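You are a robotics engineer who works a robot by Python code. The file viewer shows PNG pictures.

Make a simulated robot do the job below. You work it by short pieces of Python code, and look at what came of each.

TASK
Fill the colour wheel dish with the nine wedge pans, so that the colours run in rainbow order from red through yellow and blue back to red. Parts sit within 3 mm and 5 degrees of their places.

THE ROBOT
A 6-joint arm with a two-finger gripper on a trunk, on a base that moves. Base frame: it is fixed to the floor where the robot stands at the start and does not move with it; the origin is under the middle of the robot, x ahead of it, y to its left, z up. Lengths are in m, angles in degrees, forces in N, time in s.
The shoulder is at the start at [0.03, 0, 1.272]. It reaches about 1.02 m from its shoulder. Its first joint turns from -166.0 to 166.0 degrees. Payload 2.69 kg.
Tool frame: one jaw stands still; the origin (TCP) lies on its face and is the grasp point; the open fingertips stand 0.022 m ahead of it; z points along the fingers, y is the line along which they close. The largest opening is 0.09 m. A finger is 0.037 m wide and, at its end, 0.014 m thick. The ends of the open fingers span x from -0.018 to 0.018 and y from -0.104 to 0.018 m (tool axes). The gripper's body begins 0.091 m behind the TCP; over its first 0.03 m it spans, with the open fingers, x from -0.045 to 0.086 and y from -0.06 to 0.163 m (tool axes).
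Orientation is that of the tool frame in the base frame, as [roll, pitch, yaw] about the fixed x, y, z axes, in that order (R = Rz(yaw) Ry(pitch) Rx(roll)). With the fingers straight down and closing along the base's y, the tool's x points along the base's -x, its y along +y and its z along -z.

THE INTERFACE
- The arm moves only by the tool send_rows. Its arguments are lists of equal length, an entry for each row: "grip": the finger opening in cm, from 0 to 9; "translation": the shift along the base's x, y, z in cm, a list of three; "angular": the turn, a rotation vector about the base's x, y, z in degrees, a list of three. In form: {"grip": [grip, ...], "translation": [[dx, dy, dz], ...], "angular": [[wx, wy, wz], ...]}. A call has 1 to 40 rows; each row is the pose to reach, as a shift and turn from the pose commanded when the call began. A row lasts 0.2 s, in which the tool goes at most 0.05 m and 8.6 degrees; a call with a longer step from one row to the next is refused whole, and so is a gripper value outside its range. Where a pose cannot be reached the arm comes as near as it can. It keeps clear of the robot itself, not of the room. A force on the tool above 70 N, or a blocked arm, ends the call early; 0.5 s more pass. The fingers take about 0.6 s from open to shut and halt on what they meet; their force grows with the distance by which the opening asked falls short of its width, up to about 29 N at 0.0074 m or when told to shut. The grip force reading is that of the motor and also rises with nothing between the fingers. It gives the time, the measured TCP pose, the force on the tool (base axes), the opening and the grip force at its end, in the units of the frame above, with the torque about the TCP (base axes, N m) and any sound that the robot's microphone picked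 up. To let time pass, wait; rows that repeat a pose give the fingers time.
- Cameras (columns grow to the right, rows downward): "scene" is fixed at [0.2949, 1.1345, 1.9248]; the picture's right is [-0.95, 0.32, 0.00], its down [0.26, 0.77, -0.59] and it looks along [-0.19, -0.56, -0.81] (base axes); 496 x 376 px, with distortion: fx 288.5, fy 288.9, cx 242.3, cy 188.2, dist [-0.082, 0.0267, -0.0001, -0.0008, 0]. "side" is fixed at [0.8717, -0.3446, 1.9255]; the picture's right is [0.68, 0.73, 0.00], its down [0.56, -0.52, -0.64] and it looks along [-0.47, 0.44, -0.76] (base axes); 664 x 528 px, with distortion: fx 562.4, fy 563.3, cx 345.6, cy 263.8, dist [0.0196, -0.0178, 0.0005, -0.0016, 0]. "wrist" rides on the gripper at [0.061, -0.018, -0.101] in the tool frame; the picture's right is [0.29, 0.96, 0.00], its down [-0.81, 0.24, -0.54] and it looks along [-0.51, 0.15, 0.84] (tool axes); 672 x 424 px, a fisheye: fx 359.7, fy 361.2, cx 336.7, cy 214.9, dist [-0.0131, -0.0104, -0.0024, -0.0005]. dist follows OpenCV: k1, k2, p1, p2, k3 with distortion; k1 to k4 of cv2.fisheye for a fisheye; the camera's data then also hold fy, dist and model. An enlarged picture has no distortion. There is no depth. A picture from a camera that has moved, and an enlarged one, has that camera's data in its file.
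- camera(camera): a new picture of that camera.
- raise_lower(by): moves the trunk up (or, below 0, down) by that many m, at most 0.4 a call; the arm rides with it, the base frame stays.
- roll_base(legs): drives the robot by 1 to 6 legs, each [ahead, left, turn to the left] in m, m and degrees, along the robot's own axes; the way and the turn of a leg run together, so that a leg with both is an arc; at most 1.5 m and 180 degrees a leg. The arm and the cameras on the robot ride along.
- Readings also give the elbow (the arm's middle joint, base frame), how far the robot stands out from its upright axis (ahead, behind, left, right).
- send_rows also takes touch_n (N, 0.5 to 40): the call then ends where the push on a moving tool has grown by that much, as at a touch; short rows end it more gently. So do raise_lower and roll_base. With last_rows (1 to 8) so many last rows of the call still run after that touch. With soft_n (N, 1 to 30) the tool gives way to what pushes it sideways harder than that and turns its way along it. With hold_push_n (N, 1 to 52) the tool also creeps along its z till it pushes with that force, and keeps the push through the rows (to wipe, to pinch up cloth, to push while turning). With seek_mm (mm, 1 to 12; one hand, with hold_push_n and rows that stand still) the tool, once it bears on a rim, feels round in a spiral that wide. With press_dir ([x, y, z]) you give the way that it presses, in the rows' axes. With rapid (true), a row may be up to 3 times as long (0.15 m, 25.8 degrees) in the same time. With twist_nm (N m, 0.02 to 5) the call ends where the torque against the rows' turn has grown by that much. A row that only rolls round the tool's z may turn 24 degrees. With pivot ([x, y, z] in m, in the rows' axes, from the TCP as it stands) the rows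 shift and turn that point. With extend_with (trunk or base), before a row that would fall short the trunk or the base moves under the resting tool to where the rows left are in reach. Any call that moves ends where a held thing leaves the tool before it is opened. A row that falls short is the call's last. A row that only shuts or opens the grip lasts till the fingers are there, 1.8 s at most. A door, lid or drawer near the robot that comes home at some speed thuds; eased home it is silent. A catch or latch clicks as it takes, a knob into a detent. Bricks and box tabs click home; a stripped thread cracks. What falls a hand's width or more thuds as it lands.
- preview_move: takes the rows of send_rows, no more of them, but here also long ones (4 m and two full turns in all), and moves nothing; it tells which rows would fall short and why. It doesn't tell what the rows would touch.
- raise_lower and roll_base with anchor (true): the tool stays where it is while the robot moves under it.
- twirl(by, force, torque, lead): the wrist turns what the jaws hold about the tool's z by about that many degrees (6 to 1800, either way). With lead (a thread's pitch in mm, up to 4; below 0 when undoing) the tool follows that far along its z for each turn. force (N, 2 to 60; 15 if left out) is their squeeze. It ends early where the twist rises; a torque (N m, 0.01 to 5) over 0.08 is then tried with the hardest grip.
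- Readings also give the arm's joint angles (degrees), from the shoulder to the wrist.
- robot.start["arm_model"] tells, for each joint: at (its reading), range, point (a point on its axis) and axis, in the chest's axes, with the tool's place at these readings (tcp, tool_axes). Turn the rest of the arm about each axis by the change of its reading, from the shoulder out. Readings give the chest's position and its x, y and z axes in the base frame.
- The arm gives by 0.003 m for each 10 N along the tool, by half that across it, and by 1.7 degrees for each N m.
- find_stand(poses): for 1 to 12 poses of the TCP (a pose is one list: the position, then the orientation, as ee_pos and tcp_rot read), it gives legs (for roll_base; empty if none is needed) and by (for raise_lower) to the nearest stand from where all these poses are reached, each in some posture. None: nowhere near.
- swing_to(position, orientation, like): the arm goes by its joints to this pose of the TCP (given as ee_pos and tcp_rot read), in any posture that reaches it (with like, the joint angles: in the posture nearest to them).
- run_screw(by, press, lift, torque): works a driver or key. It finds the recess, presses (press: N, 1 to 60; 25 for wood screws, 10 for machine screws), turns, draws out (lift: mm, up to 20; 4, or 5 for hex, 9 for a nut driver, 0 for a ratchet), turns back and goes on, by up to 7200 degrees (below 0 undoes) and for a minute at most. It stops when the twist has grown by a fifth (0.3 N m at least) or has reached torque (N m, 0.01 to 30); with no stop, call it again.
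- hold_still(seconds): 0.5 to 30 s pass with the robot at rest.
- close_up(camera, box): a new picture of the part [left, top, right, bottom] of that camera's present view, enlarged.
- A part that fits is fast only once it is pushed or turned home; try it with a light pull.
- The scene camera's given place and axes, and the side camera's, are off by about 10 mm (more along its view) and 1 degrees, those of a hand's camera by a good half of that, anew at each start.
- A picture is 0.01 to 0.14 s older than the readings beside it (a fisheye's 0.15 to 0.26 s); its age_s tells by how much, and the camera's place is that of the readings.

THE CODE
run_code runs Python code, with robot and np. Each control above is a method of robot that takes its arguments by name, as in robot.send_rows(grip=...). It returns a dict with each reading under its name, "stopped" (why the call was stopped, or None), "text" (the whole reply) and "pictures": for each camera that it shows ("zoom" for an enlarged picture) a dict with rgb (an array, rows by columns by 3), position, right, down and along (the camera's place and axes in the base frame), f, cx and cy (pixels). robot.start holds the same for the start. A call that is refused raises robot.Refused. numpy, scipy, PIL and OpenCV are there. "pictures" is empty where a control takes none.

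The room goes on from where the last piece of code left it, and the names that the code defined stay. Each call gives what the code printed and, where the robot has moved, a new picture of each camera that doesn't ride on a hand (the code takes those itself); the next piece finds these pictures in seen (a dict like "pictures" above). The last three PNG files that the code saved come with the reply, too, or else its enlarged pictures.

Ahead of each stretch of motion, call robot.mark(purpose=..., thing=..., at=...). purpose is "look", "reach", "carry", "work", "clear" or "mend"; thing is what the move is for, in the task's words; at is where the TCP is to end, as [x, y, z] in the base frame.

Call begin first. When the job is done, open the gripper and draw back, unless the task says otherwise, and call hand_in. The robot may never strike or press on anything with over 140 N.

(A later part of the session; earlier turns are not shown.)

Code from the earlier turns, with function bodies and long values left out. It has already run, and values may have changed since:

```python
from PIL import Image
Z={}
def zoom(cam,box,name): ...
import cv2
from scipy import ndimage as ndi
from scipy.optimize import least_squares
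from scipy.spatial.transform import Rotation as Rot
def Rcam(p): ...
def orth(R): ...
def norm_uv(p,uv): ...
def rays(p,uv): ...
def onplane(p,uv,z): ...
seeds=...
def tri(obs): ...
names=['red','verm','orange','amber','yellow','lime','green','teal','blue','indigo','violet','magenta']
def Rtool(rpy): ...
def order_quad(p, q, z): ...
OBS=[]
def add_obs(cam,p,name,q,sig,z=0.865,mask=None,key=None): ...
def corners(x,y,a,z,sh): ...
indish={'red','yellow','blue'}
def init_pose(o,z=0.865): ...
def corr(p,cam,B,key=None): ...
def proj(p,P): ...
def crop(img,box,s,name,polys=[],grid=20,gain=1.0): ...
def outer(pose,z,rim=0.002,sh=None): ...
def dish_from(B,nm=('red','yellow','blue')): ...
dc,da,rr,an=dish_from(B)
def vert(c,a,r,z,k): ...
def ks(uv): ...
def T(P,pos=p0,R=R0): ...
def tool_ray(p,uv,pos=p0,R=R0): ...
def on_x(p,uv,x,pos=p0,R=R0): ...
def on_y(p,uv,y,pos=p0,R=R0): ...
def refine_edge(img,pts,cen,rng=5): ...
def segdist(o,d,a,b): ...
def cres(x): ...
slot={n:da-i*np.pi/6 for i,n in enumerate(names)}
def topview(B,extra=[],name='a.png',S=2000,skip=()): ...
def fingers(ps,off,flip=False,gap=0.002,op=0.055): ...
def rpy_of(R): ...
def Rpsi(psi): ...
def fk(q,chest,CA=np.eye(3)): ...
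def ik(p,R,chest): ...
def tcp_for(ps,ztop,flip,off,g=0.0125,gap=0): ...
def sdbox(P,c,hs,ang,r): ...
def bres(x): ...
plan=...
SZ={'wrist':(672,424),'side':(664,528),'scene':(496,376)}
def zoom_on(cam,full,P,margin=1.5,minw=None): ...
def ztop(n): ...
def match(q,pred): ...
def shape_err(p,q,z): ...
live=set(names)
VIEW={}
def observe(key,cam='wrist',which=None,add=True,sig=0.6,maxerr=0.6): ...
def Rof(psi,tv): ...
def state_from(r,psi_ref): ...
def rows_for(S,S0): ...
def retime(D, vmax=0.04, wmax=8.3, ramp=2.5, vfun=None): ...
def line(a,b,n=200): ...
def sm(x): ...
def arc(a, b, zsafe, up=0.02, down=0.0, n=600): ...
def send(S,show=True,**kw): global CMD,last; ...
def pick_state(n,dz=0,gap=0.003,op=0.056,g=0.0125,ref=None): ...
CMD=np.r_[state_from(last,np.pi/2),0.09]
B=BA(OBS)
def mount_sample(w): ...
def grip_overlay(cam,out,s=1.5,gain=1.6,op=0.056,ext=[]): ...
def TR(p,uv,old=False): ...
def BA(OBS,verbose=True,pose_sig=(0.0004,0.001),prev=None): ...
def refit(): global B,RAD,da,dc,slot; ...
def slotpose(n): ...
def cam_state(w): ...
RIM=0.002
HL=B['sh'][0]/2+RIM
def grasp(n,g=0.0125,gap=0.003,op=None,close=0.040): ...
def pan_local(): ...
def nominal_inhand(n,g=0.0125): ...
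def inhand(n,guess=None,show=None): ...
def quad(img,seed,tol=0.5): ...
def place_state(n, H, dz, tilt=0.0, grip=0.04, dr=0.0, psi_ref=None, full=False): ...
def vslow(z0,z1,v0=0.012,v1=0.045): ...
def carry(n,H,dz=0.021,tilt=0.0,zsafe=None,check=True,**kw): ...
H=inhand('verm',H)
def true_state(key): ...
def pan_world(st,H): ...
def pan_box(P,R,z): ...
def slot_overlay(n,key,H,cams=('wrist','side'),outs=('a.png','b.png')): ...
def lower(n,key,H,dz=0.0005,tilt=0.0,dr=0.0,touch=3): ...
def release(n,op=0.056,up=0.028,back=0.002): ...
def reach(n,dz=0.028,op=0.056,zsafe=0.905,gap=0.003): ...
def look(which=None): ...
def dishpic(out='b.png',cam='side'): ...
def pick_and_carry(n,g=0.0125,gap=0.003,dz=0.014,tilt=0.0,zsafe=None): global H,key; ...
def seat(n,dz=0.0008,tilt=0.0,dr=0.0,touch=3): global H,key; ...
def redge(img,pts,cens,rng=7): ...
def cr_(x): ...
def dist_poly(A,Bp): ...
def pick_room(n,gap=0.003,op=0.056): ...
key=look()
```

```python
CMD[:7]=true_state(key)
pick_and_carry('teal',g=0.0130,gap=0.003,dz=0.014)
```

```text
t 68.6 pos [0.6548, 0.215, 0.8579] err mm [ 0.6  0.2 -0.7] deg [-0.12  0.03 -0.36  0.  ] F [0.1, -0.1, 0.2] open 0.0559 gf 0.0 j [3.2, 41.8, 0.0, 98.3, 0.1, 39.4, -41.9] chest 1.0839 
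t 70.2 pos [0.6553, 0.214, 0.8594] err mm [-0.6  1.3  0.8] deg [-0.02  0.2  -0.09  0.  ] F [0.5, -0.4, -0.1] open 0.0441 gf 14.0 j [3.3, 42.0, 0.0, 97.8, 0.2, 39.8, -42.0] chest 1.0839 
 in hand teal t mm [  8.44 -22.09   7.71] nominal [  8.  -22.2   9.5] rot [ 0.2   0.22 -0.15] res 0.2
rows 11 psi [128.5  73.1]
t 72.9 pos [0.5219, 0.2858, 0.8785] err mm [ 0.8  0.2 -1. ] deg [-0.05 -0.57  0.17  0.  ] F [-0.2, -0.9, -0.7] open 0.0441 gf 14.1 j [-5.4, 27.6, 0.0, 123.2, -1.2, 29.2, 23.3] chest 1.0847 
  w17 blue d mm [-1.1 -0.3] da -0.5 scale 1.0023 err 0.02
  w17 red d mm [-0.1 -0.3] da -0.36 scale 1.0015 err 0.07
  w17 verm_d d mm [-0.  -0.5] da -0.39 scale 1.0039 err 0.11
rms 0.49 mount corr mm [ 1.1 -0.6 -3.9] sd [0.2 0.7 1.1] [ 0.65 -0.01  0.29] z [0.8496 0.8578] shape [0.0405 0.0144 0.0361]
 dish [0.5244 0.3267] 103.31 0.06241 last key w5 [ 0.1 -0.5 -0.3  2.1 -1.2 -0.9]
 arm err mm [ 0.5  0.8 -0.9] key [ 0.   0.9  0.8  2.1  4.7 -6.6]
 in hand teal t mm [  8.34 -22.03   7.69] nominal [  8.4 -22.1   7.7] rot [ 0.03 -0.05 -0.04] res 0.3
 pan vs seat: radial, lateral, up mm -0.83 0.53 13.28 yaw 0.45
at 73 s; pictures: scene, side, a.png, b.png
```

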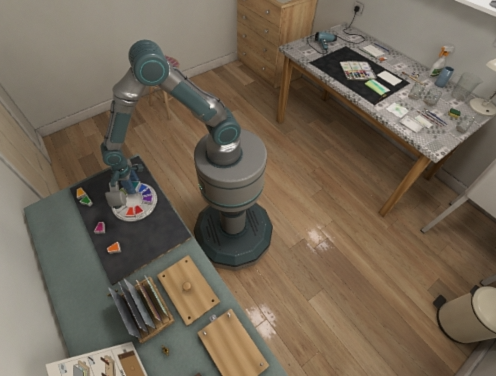

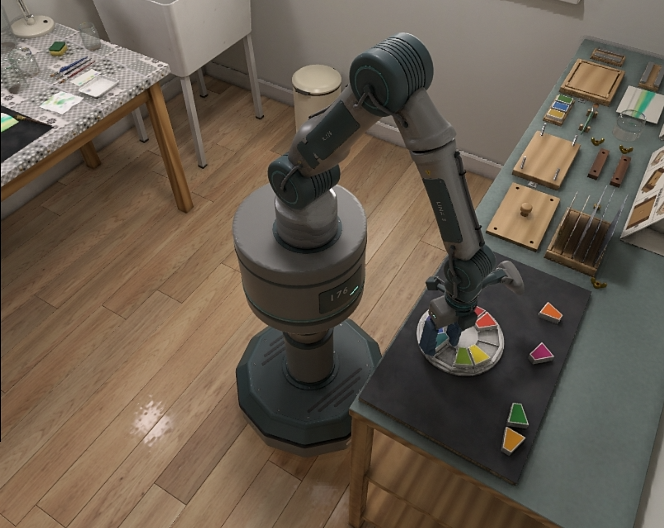

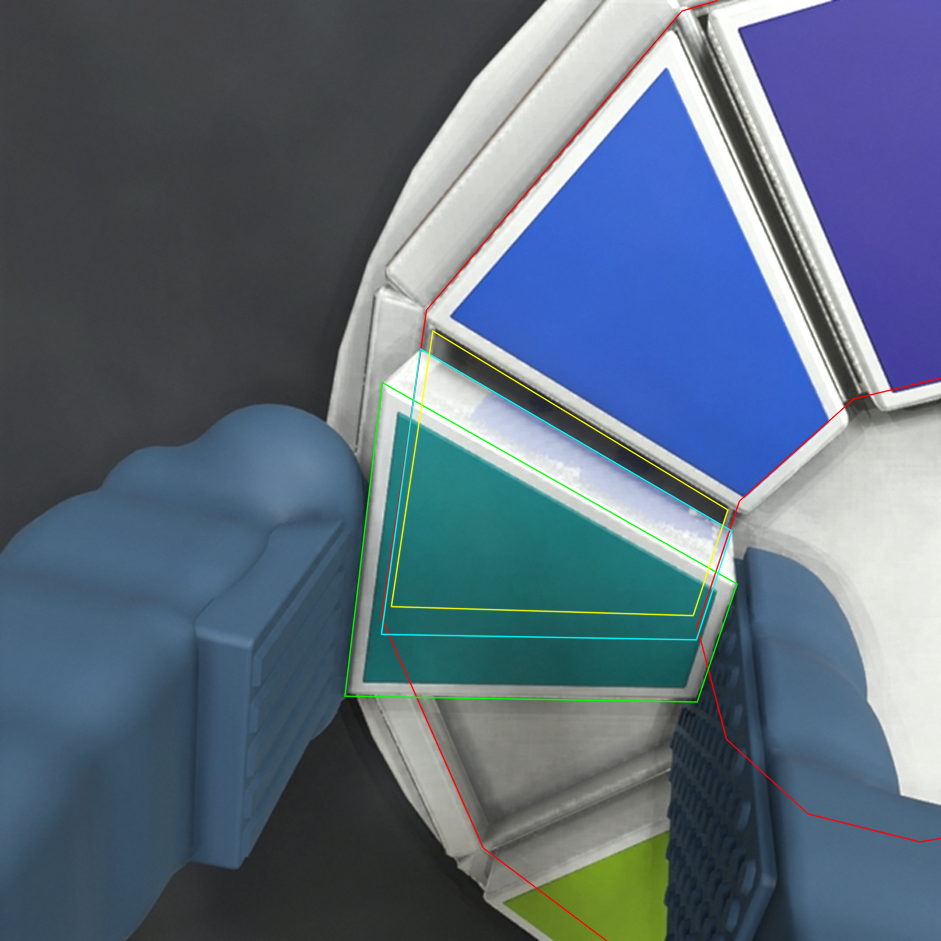

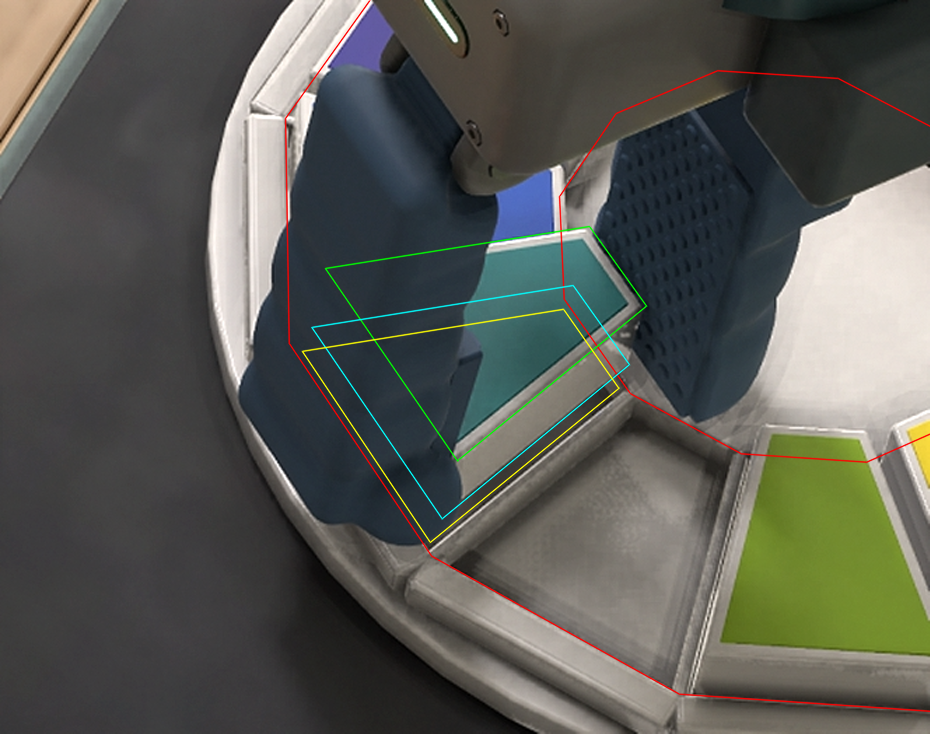

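```python
BA.__defaults__=(True,(0.0007,0.003),None); refit(); H=inhand('teal',H); r=seat('teal',dz=0.0022,touch=4)
```

```text
rms 0.46 mount corr mm [ 1.1 -0.6 -3.9] sd [0.3 0.7 1.1] [ 0.66 -0.01  0.28] z [0.8496 0.8578] shape [0.0405 0.0144 0.0361]
 dish [0.5244 0.3267] 103.32 0.06241 last key w5 [ 0.2 -0.4 -0.4  2.4 -1.6 -1.2]
 in hand teal t mm [  8.34 -22.02   7.67] nominal [  8.3 -22.    7.7] rot [-0.07 -0.01 -0.04] res 0.2
t 74.3 pos [0.522, 0.2849, 0.8676] err mm [ 1.1 -0.7 -0.1] deg [-0.08 -0.12 -0.07 -0.  ] F [-0.6, 0.0, 0.4] open 0.0441 gf 14.1 j [-5.1, 28.9, 0.0, 123.3, -0.3, 27.6, 22.2] chest 1.0847 
 vs goal mm [-0.  -0.5  0.4]
  w18 blue d mm [-0.1 -0.1] da 0.02 scale 0.9931 err 0.01
  w18 magenta d mm [-1.2 -0.7] da -0.11 scale 0.9976 err 0.07
  w18 red d mm [-0.2 -0.5] da -0.05 scale 0.9969 err 0.04
  w18 verm_d d mm [-0.5 -0.7] da -0.06 scale 0.9949 err 0.06
rms 0.47 mount corr mm [ 1.1 -0.6 -3.9] sd [0.2 0.7 1.1] [ 0.65 -0.01  0.27] z [0.8496 0.8577] shape [0.0405 0.0144 0.0361]
 dish [0.5244 0.3267] 103.33 0.06242 last key w5 [ 0.2 -0.4 -0.3  2.5 -1.5 -1.2]
 arm err mm [-0.1 -0.4  1.1] key [ 0.4  0.2 -0.7 -1.4 -2.1 -0.7]
 in hand teal t mm [  8.34 -22.01   7.67] nominal [  8.3 -22.    7.7] rot [ 0.02 -0.03 -0.  ] res 0.2
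 pan vs seat: radial, lateral, up mm 0.36 -0.02 3.39 yaw -0.08
at 74 s; pictures: scene, side, a.png, b.png
```

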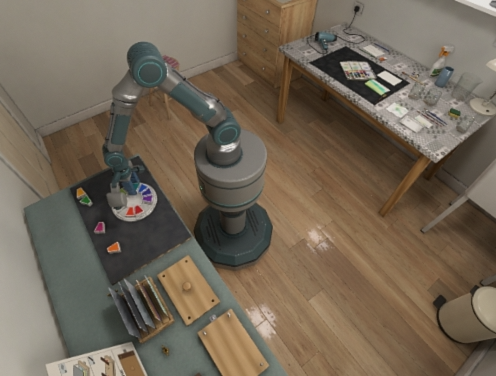

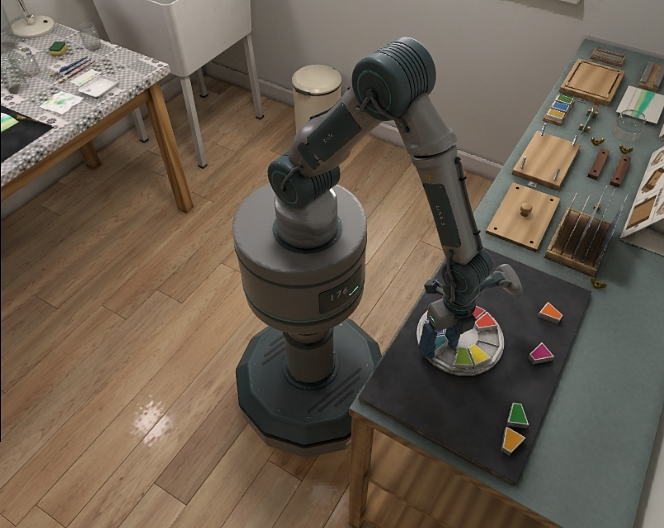

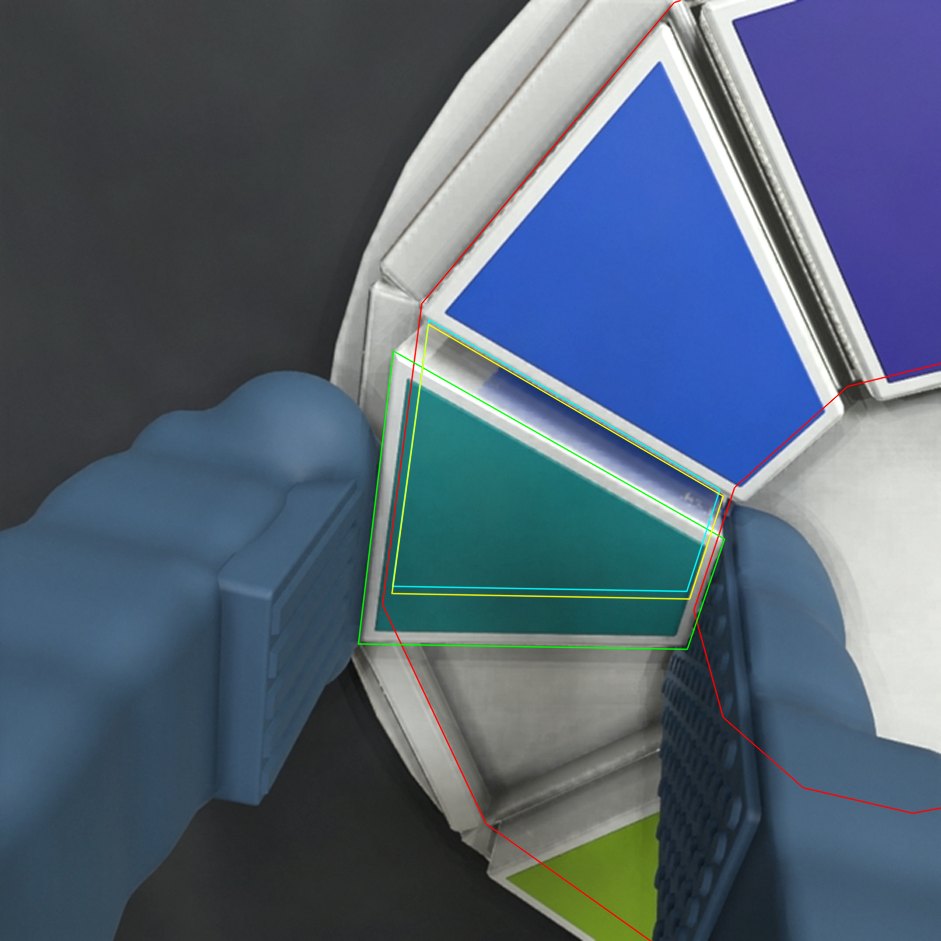

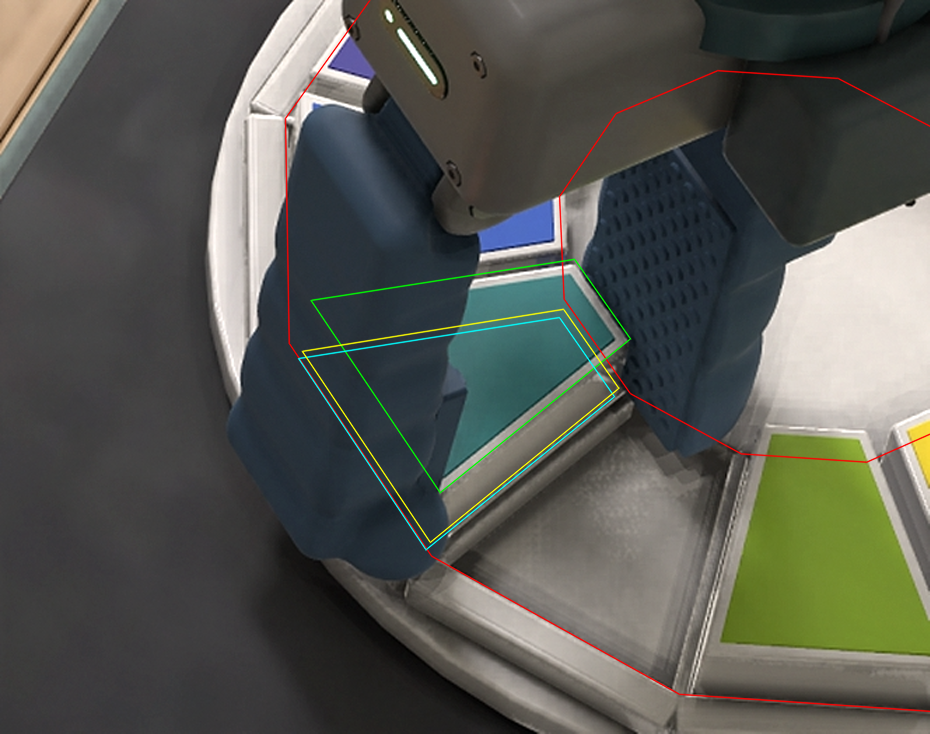

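```python
def pick_room(n,gap=0.003,op=0.056,th=0.0155):
    s=pick_state(n,gap=gap); R=Rof(s[3],s[4:7])
    F=T([[-.0185,0,0],[.0185,0,0],[.0185,th,0],[-.0185,th,0]],s[:3],R)[:,:2]
    C=T([[np.sign(np.cos(t))*0.0115+0.011*np.cos(t),-op-0.011+0.011*np.sin(t),0] for t in np.linspace(0.01,2*np.pi,30)],s[:3],R)[:,:2]
    for m in sorted(live):
        if m==n: continue
        O=outer(B['pose'][m],0,RIM)[:,:2]; d=[dist_poly(X,O)*1000 for X in (F,C)]
        if min(d)<15: print(' room',n,m,np.round(d,1))
for off in (0.011,0.013,0.014,0.015):
    plan['green']=(False,off,12); print(off); pick_room('green',gap=0.002)
def toe_room(n,H,dz,tilt,dr=0.0):
    s=place_state(n,H,dz,tilt,dr=dr); R=Rof(s[3],s[4:7]); i=names.index(n); out=[]
    ax=T(np.c_[np.linspace(-.0115,.0115,24),np.full(24,-0.0547),np.full(24,0.0105)],s[:3],R)
    for m in (names[i-1],names[(i+1)%12]):
        O=outer(slotpose(m),0,RIM)[:,:2]; d=[]
        for p in ax:
            h=max(0,-cv2.pointPolygonTest((O*1e4).astype(np.float32),tuple(map(float,p[:2]*1e4)),True)/1e4); d.append(np.hypot(h,max(0,p[2]-B['zd']))-0.0109)
        out.append(min(d)*1000)
    tip=T([[0,y,0.022] for y in np.linspace(0,0.014,29)],s[:3],R); a=slot[n]; rad=(tip[:,:2]-dc)@[np.cos(a),np.sin(a)]
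    return np.round(out,1), round((tip[rad<0.092][:,2].min()-(B['zd']-0.0124))*1000,1)
plan['green']=(False,0.014,12)
for n in ('green','magenta'):
  for tl in (9,10,11,12,13): print(n,tl,toe_room(n,nominal_inhand(n,g=0.0128),0.0023,tl,-0.0003))
```

```text
0.011
 room green amber [ 0.5 67.6]
0.013
 room green amber [ 1.3 68.2]
0.014
 room green amber [ 1.8 68.5]
0.015
 room green amber [ 2.2 68.8]
green 9 (array([-1.5,  7.9]), np.float64(0.8))
green 10 (array([-0.7,  8.2]), np.float64(0.7))
green 11 (array([0.2, 8.6]), np.float64(0.6))
green 12 (array([1.1, 8.9]), np.float64(0.4))
green 13 (array([2. , 9.4]), np.float64(0.3))
magenta 9 (array([0.2, 0.2]), np.float64(0.8))
magenta 10 (array([0.8, 0.8]), np.float64(0.7))
magenta 11 (array([1.4, 1.4]), np.float64(0.6))
magenta 12 (array([2., 2.]), np.float64(0.4))
magenta 13 (array([2.7, 2.7]), np.float64(0.3))
at 74 s; pictures: none, as the robot has not moved
```

```python
CMD[:7]=true_state(key)
release('teal'); reach('green',dz=0.022,gap=0.002); key=look(); observe('s5',cam='side',which=['teal_d','lime_d','red','yellow','blue'],add=False)
pick_room('green',gap=0.002)
Image.fromarray(VIEW[key]['rgb']).save('a.png'); dishpic(); dishpic('c.png','scene')
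```

```text
t 76.6 pos [0.522, 0.2872, 0.8963] err mm [ 0.6  0.  -0.5] deg [-0.41  0.24 -0.01  0.  ] F [0.4, -0.2, -0.2] open 0.0563 gf 0.0 j [-5.2, 25.5, 0.0, 122.7, 0.2, 31.6, 22.4] chest 1.0846 
rows 17 psi [ 73.  -50.8]
t 80.6 pos [0.7544, 0.2539, 0.8802] err mm [ 0.9 -0.4 -0.9] deg [-0.38 -0.36 -0.03 -0.  ] F [0.1, 0.1, 0.7] open 0.0563 gf 0.1 j [-0.8, 51.4, 0.0, 74.0, -0.5, 54.3, 142.1] chest 1.0838 
  w19 green d mm [-0.4  0.3] da 0.16 scale 0.9962 err 0.03
rms 0.46 mount corr mm [ 1.1 -0.5 -3.9] sd [0.2 0.7 1.1] [ 0.65 -0.02  0.28] z [0.8496 0.8577] shape [0.0405 0.0144 0.0361]
 dish [0.5244 0.3267] 103.32 0.0624 last key w5 [ 0.1 -0.4 -0.3  2.5 -1.5 -1.4]
 arm err mm [-0.3  0.3 -1.2] key [ 0.3  0.1 -0.5 -0.3  0.5  1.9]
  s5 teal_d d mm [ 0.2 -0.6] da 0.01 scale 1.0004 err 0.01
  s5 lime_d d mm [-0.   0.1] da -0.04 scale 1.0007 err 0.02
  s5 red d mm [ 0.  -0.1] da 0.01 scale 1.0015 err 0.05
  s5 yellow d mm [-0.1  0. ] da -0.02 scale 1.0007 err 0.07
  s5 blue d mm [-0.  0.] da 0.06 scale 1.0012 err 0.04
 room green amber [ 1.8 68.5]
at 81 s; pictures: scene, side, a.png, b.png, c.png
```

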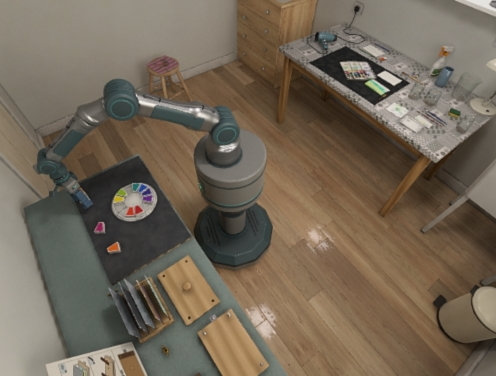

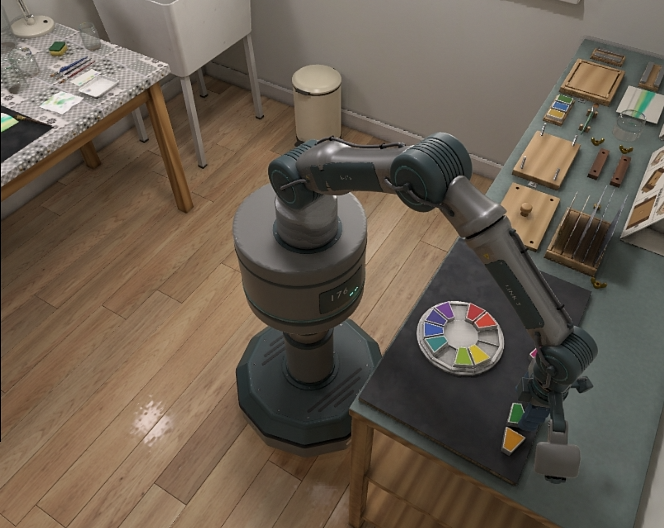

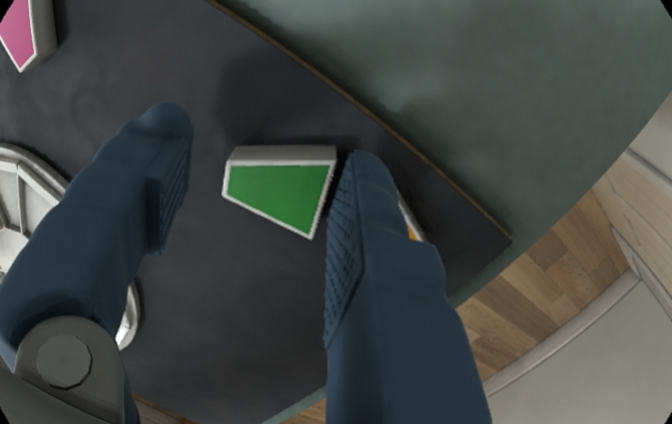

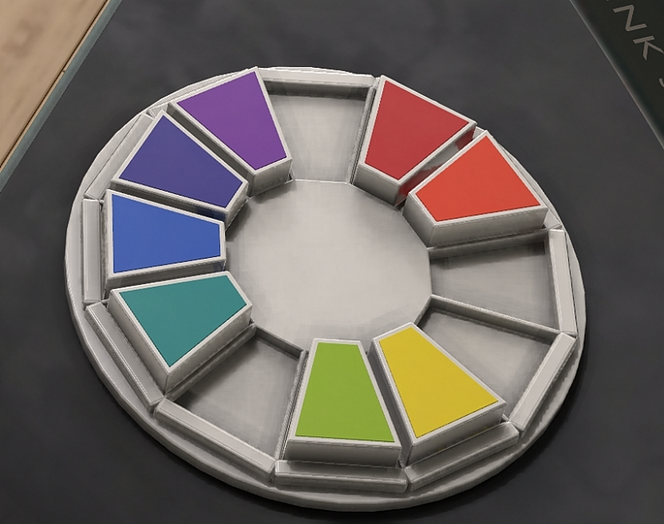

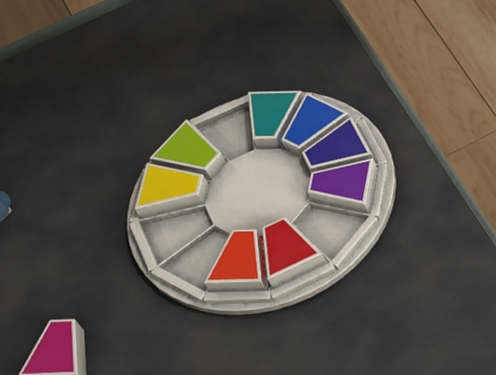

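```python
CMD[:7]=true_state(key)
ok=grasp('green',g=0.0122,gap=0.002); print(ok)
H=inhand('green',show='a.png')
observe('s6',cam='side',which=['amber'],add=False)
q=zoom('side',[490,385,570,460],'s_gr')
for tl in (11,12,13): print(tl,toe_room('green',H,0.0025,tl,-0.0003))
```

```text
t 81.9 pos [0.7545, 0.2544, 0.8601] err mm [1.1 0.1 0.7] deg [0.22 0.18 0.41 0.  ] F [0.6, 0.7, 0.2] open 0.0563 gf 0.1 j [-0.6, 53.3, 0.0, 73.7, 0.3, 53.1, 140.9] chest 1.0838 
t 83.3 pos [0.7538, 0.256, 0.8597] err mm [1.4 0.3 0.3] deg [0.32 0.   0.   0.  ] F [0.3, 0.0, 1.1] open 0.0442 gf 14.3 j [-0.8, 52.9, 0.0, 74.6, 0.0, 52.3, 141.3] chest 1.0838 
True
 in hand green t mm [-13.58 -22.04  10.19] nominal [-14.  -22.2   9.5] rot [ 0.16 -0.21  0.32] res 0.4
  s6 amber d mm [ 0.1 -0. ] da 0.02 scale 0.9997 err 0.03
s_gr 7.01 times; it has an f, cx and cy of its own (524, 664, 3) 3941.9 -958.8 -845.7
11 (array([1.4, 8.8]), np.float64(1.8))
12 (array([2.3, 9.2]), np.float64(1.6))
13 (array([3.2, 9.7]), np.float64(1.5))
at 83 s; pictures: scene, side, a.png, s_gr.png
```

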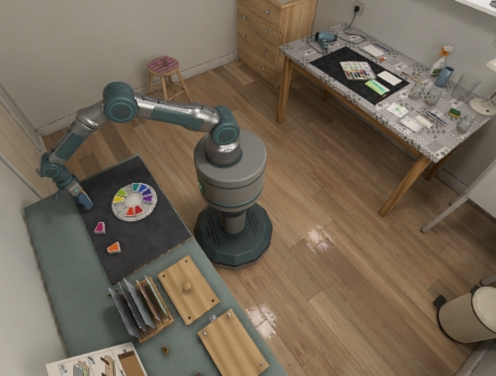

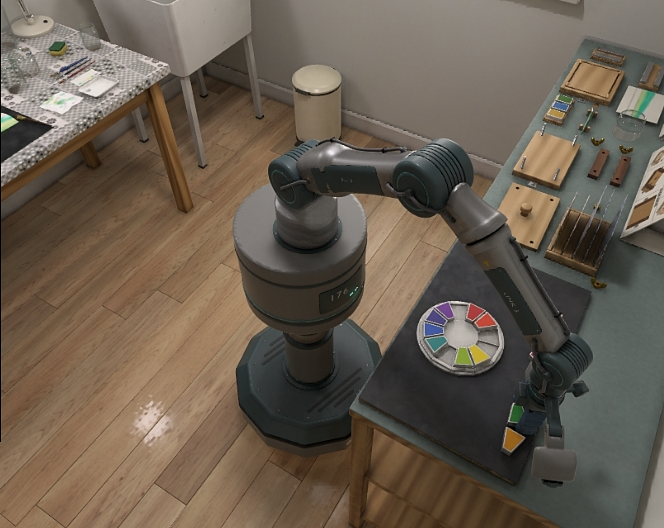

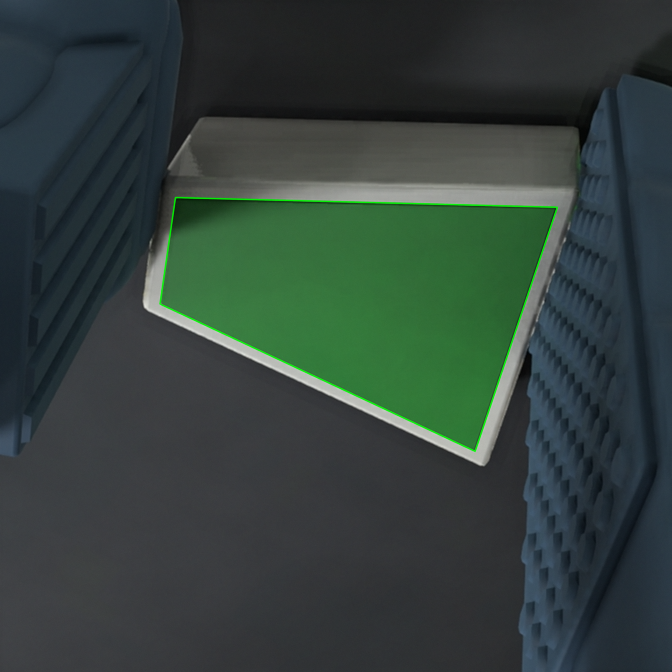

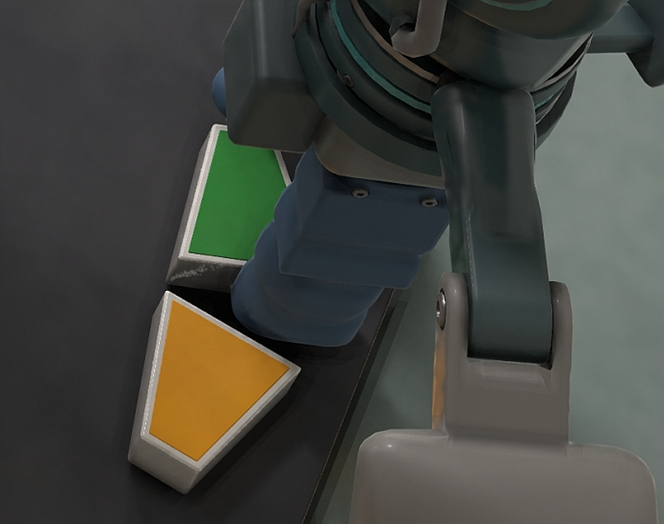

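```python
_so=slot_overlay
def slot_overlay2(n,key,H):
    st=true_state(key); P,R=pan_world(st,H); sp=slotpose(n); u=np.array([np.cos(sp[2]),np.sin(sp[2]),0]); v=np.array([-u[1],u[0],0]); S=np.r_[sp[:2],B['zd']]
    for nm,sg in (('outer',1),('inner',-1)):
        d=P+R@[sg*HL,0,-0.018]-(S+sg*HL*u-[0,0,0.018]); print(' ',nm,'bottom edge vs seat mm: radial %.2f lateral %.2f up %.2f'%(d@u*1000,d@v*1000,d[2]*1000))
    print('  roll deg',np.degrees(np.arcsin(R[2,1])).round(2)); _so(n,key,H)
slot_overlay=slot_overlay2
live.discard('green')
w=robot.camera(camera='wrist')['pictures']['wrist']; CMD[:7]+=0.5*(cam_state(w)-CMD[:7])
if carry('green',H,dz=0.013,tilt=12,zsafe=0.905) is not None:
    key=look(); H=inhand('green',H); slot_overlay('green',key,H)
```

```text
rows 9 psi [-50.7 -76.4]
t 85.5 pos [0.5605, 0.2414, 0.8804] err mm [ 2.  -0.7  0. ] deg [-0.15  0.16  0.18  0.  ] F [-0.1, -0.1, -0.2] open 0.0442 gf 14.4 j [6.3, 32.5, 0.0, 113.9, 18.3, 39.2, 145.2] chest 1.0837 
  w20 lime_d d mm [-0.3  0.1] da 0.07 scale 0.9949 err 0.01
  w20 red d mm [-0.3 -0.4] da 0.09 scale 0.998 err 0.05
  w20 verm_d d mm [-0.3 -0.4] da 0.07 scale 0.9964 err 0.07
rms 0.46 mount corr mm [ 1.2 -0.5 -4. ] sd [0.2 0.7 1. ] [ 0.65 -0.02  0.29] z [0.8497 0.8578] shape [0.0405 0.0144 0.0361]
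 dish [0.5244 0.3267] 103.31 0.0624 last key w5 [ 0.1 -0.4 -0.2  2.5 -1.5 -1.5]
 arm err mm [ 0.6 -0.7  0.1] key [ 0.2  0.  -0.7 -0.4 -0.   1.2]
 in hand green t mm [-13.56 -22.08  10.16] nominal [-13.6 -22.   10.2] rot [0.06 0.01 0.02] res 0.2
  outer bottom edge vs seat mm: radial 0.63 lateral 0.42 up 13.02
  inner bottom edge vs seat mm: radial 1.66 lateral 0.44 up 22.51
  roll deg -0.28
 pan vs seat: radial, lateral, up mm 5.0 0.52 17.35 yaw -0.03
at 86 s; pictures: scene, side, a.png, b.png
```

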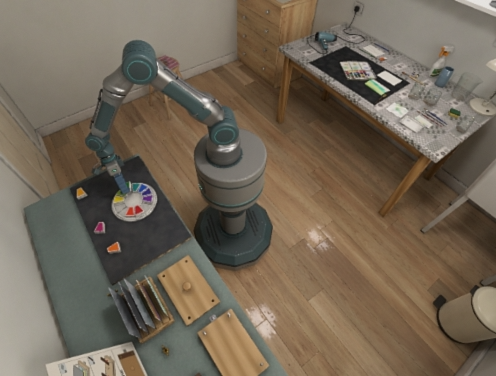

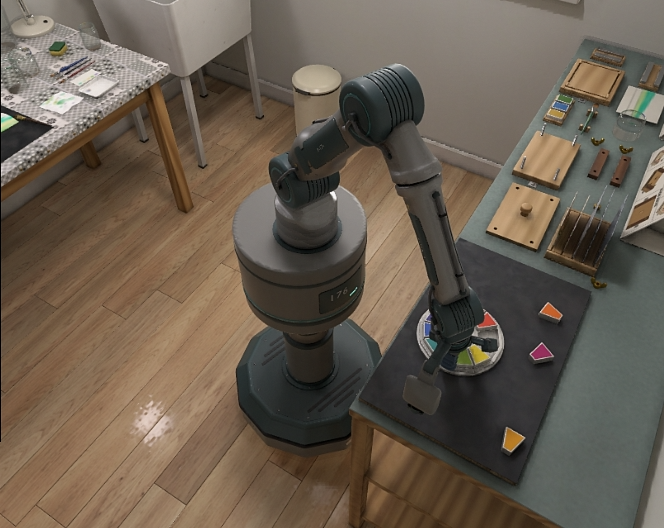

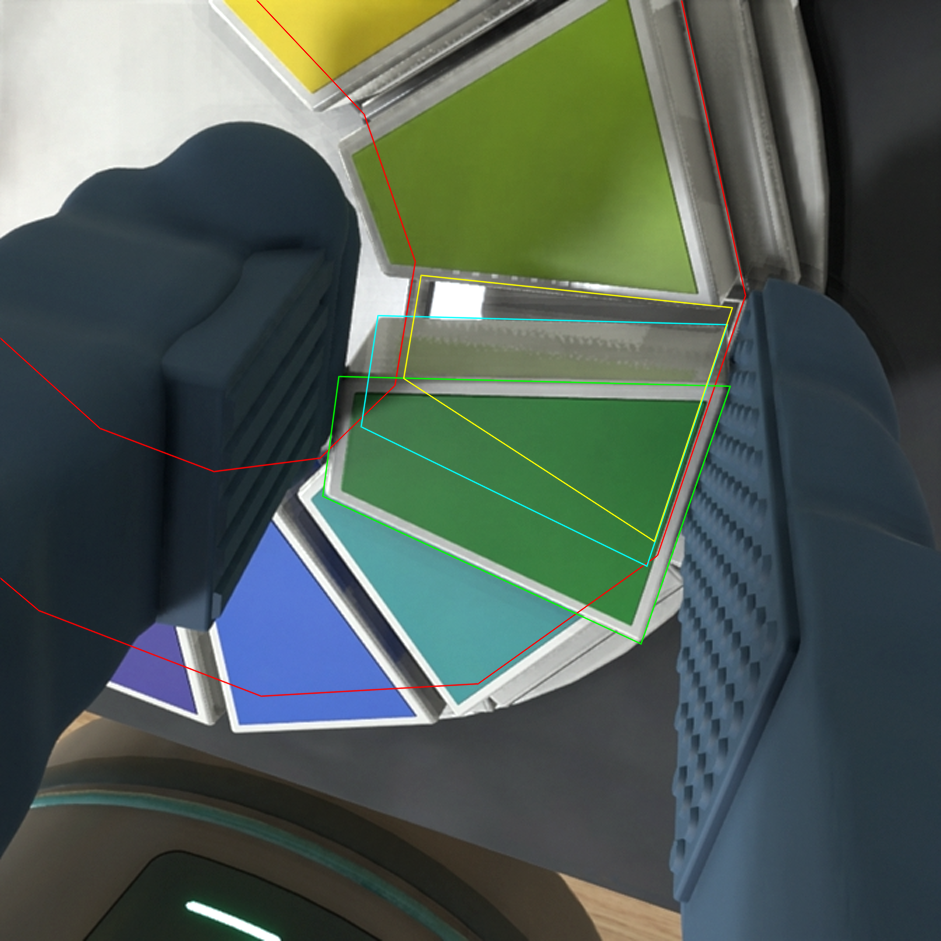

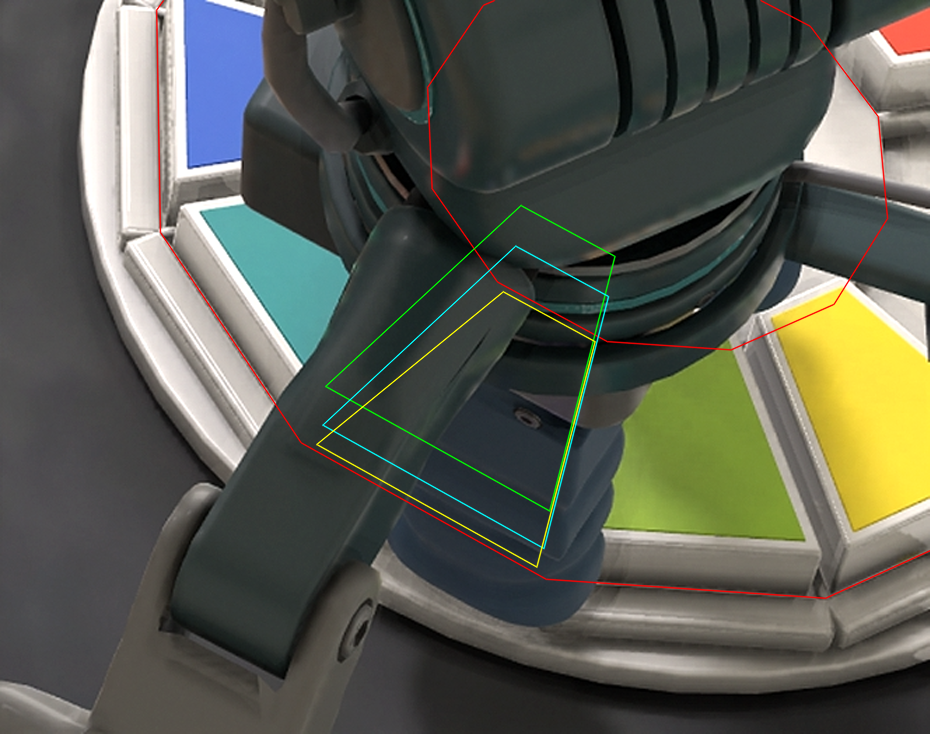

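```python
r=seat('green',dz=0.0013,tilt=12,dr=-0.0003,touch=3)
```

```text
t 86.8 pos [0.5581, 0.2416, 0.869] err mm [-0.3 -0.7  0.3] deg [-0.16  0.16  0.18  0.  ] F [-0.2, -0.2, -0.6] open 0.0442 gf 14.1 j [6.2, 33.8, 0.0, 114.2, 18.9, 37.7, 144.5] chest 1.0837 
 vs goal mm [-1.  -0.5 -0.3]
  w21 red d mm [ 0.4 -1.7] da 0.02 scale 0.9941 err 0.05
  w21 verm_d d mm [ 0.2 -1.7] da -0.01 scale 0.992 err 0.04
rms 0.46 mount corr mm [ 1.2 -0.6 -3.7] sd [0.2 0.6 1. ] [ 0.65 -0.02  0.3 ] z [0.8493 0.8574] shape [0.0405 0.0144 0.0361]
 dish [0.5244 0.3267] 103.31 0.06242 last key w5 [ 0.2 -0.4 -0.1  2.5 -1.5 -1.5]
 arm err mm [-0.8  0.2  0.3] key [-0.6 -0.2 -0.7  0.8 -0.3 -0.1]
 in hand green t mm [-13.46 -22.08  10.34] nominal [-13.6 -22.1  10.2] rot [-0.02 -0.01 -0.02] res 0.2
  outer bottom edge vs seat mm: radial -0.92 lateral -0.65 up 1.75
  inner bottom edge vs seat mm: radial 0.11 lateral -0.63 up 11.26
  roll deg -0.27
 pan vs seat: radial, lateral, up mm 3.46 -0.55 6.08 yaw -0.02
at 87 s; pictures: scene, side, a.png, b.png
```

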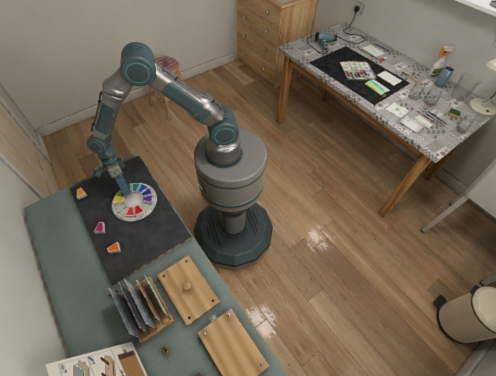

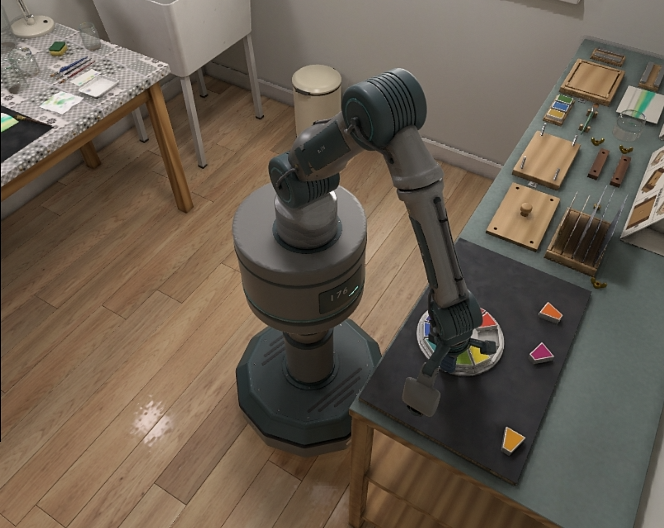

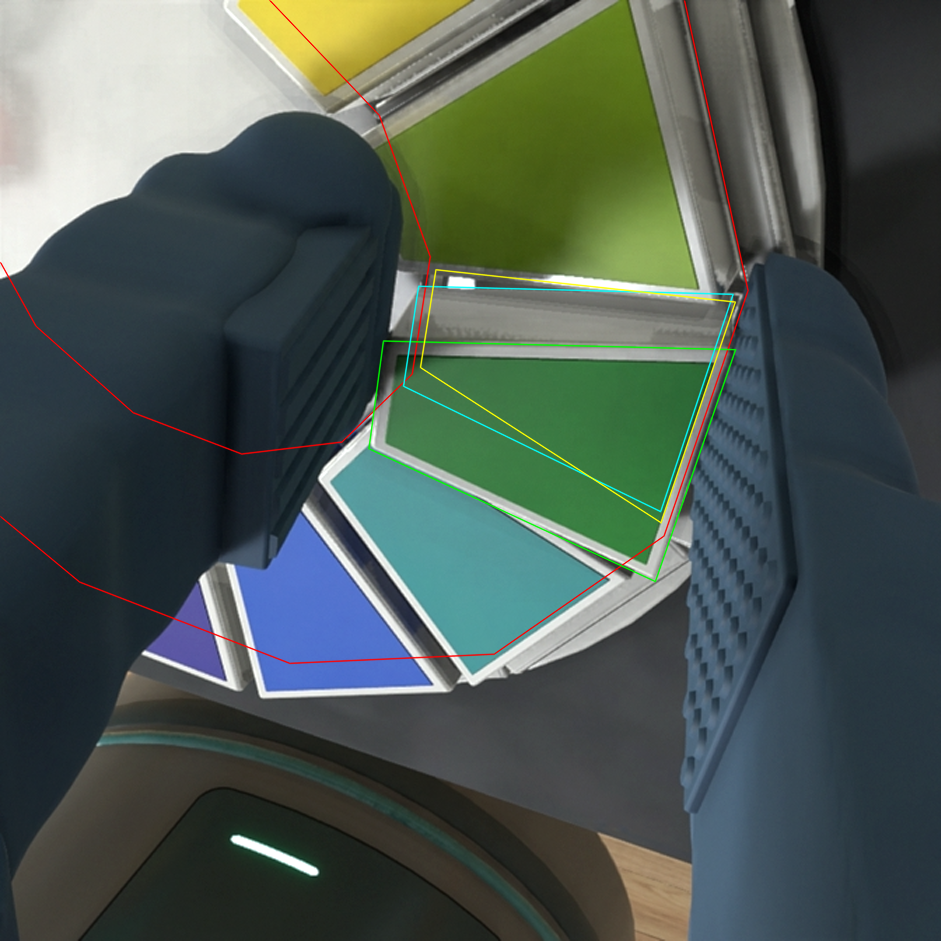

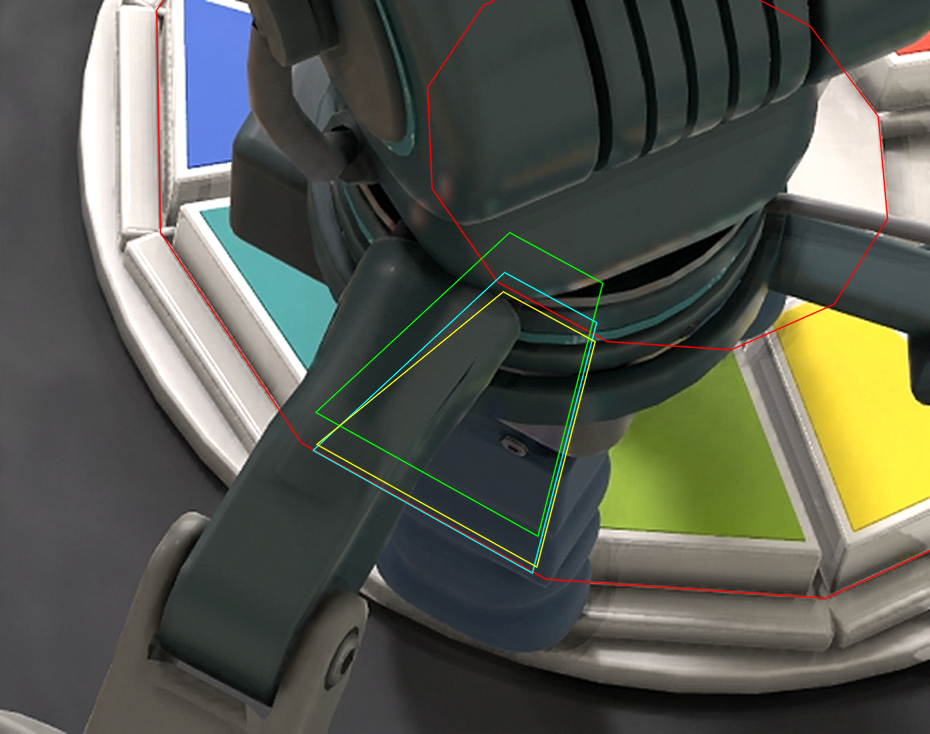

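```python
B['pose']['teal_d']=B['pose']['teal_d']+[0.0002,-0.0006,0]
def edge_fit(key,n,nbs,verbose=True):
    full=VIEW[key]; data=[]
    fc=corr(full,'wrist',B,key); W,Hh=SZ['wrist']
    for m in nbs:
        P=corners(*B['pose'][m],B['zd'],B['sh']); uv=proj(fc,P)
        if (uv.mean(0)<15).any() or (uv.mean(0)>[W-15,Hh-15]).any(): continue
        zp=zoom_on('wrist',fc,P,margin=1.3); zc=corr(zp,'wrist',B,key); im=cv2.GaussianBlur(zp['rgb'].astype(np.float32),(3,3),0); h,w=im.shape[:2]
        samp=lambda p:np.stack([ndi.map_coordinates(im[...,c],[p[:,1],p[:,0]],order=1) for c in range(3)],-1)
        ref=REFC[m.replace('_d','')]; cen=proj(zc,P.mean(0))[0]; cnt=0
        for i in range(4):
            a,b=P[i],P[(i+1)%4]; t=(b-a)/np.linalg.norm(b-a); nr=np.array([t[1],-t[0],0]); nr*=np.sign(nr@((a+b)/2-P.mean(0)))
            for f in np.linspace(.15,.85,12):
                X=a+(b-a)*f; s=np.linspace(-0.0015,0.0013,57); pp=proj(zc,X+s[:,None]*nr)
                if (pp<2).any() or (pp>[w-3,h-3]).any(): continue
                v=samp(pp); cn=(v+3)/(v+3).sum(1,keepdims=True); ci,co=cn[:5].mean(0)-1/3,cn[-4:].mean(0)-1/3
                if np.linalg.norm(ci)<0.07 or ci@ref/np.linalg.norm(ci)/np.linalg.norm(ref)<0.93 or np.linalg.norm(co)>0.05: continue
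                ch=v[:,np.argmin(ref)]; g=np.gradient(ndi.gaussian_filter1d(ch,1)); j=np.argmax(g[3:-3])+3
                if ch[-4:].mean()<1.25*ch[:5].mean(): continue
                data.append((zp,pp[j],X,nr)); cnt+=1
        if verbose: print('  edges',m,cnt,end=';')
    nn=np.array([np.r_[norm_uv(z,p)[0],1] for z,p,_,_ in data]); X=np.array([d[2] for d in data]); NR=np.array([d[3] for d in data]); Rw=orth(Rcam(full)); pw=np.array(full['position'])
    def res(c):
        cc=c+B['cams']['wrist']; R=Rw@Rot.from_rotvec(cc[3:]).as_matrix(); o=pw+Rw@cc[:3]; d=nn@R.T; Y=o+d*((B['zd']-o[2])/d[:,2])[:,None]
        return np.r_[((Y-X)*NR).sum(1)/0.00025,c[:3]/0.0007,c[3:]/0.003]
    s=least_squares(res,B['keys'].get(key,np.zeros(6)),loss='soft_l1',x_scale=0.001); print(' rms',np.sqrt(np.mean(s.fun[:-6]**2)).round(2),'key',(s.x*1000).round(1),'was',(B['keys'].get(key,np.zeros(6))*1000).round(1)); B['keys'][key]=s.x
REFC={}
for v,sd in seeds.items():
    if v[0]=='s':
        for m,(x,y) in sd.items():
            c=Z[v]['rgb'][y-3:y+4,x-3:x+4].reshape(-1,3).mean(0)+3; REFC[m]=c/c.sum()-1/3
def dishpans(): return [m for m in sorted(live) if m in indish or m.endswith('_d')]
edge_fit(key,'green',dishpans()); slot_overlay('green',key,H)
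```

```text
edges blue 33;  edges indigo_d 7;  edges lime_d 35;  edges red 48;  edges teal_d 43;  edges verm_d 48;  edges violet_d 0;  edges yellow 47; rms 0.33 key [-0.4 -0.1 -1.2  0.   0.9  0.5] was [-0.6 -0.2 -0.7  0.8 -0.3 -0.1]
  outer bottom edge vs seat mm: radial -0.54 lateral -0.44 up 2.27
  inner bottom edge vs seat mm: radial 0.48 lateral -0.42 up 11.71
  roll deg -0.28
 pan vs seat: radial, lateral, up mm 3.81 -0.34 6.58 yaw -0.01
at 87 s; pictures: a.png, b.png
```

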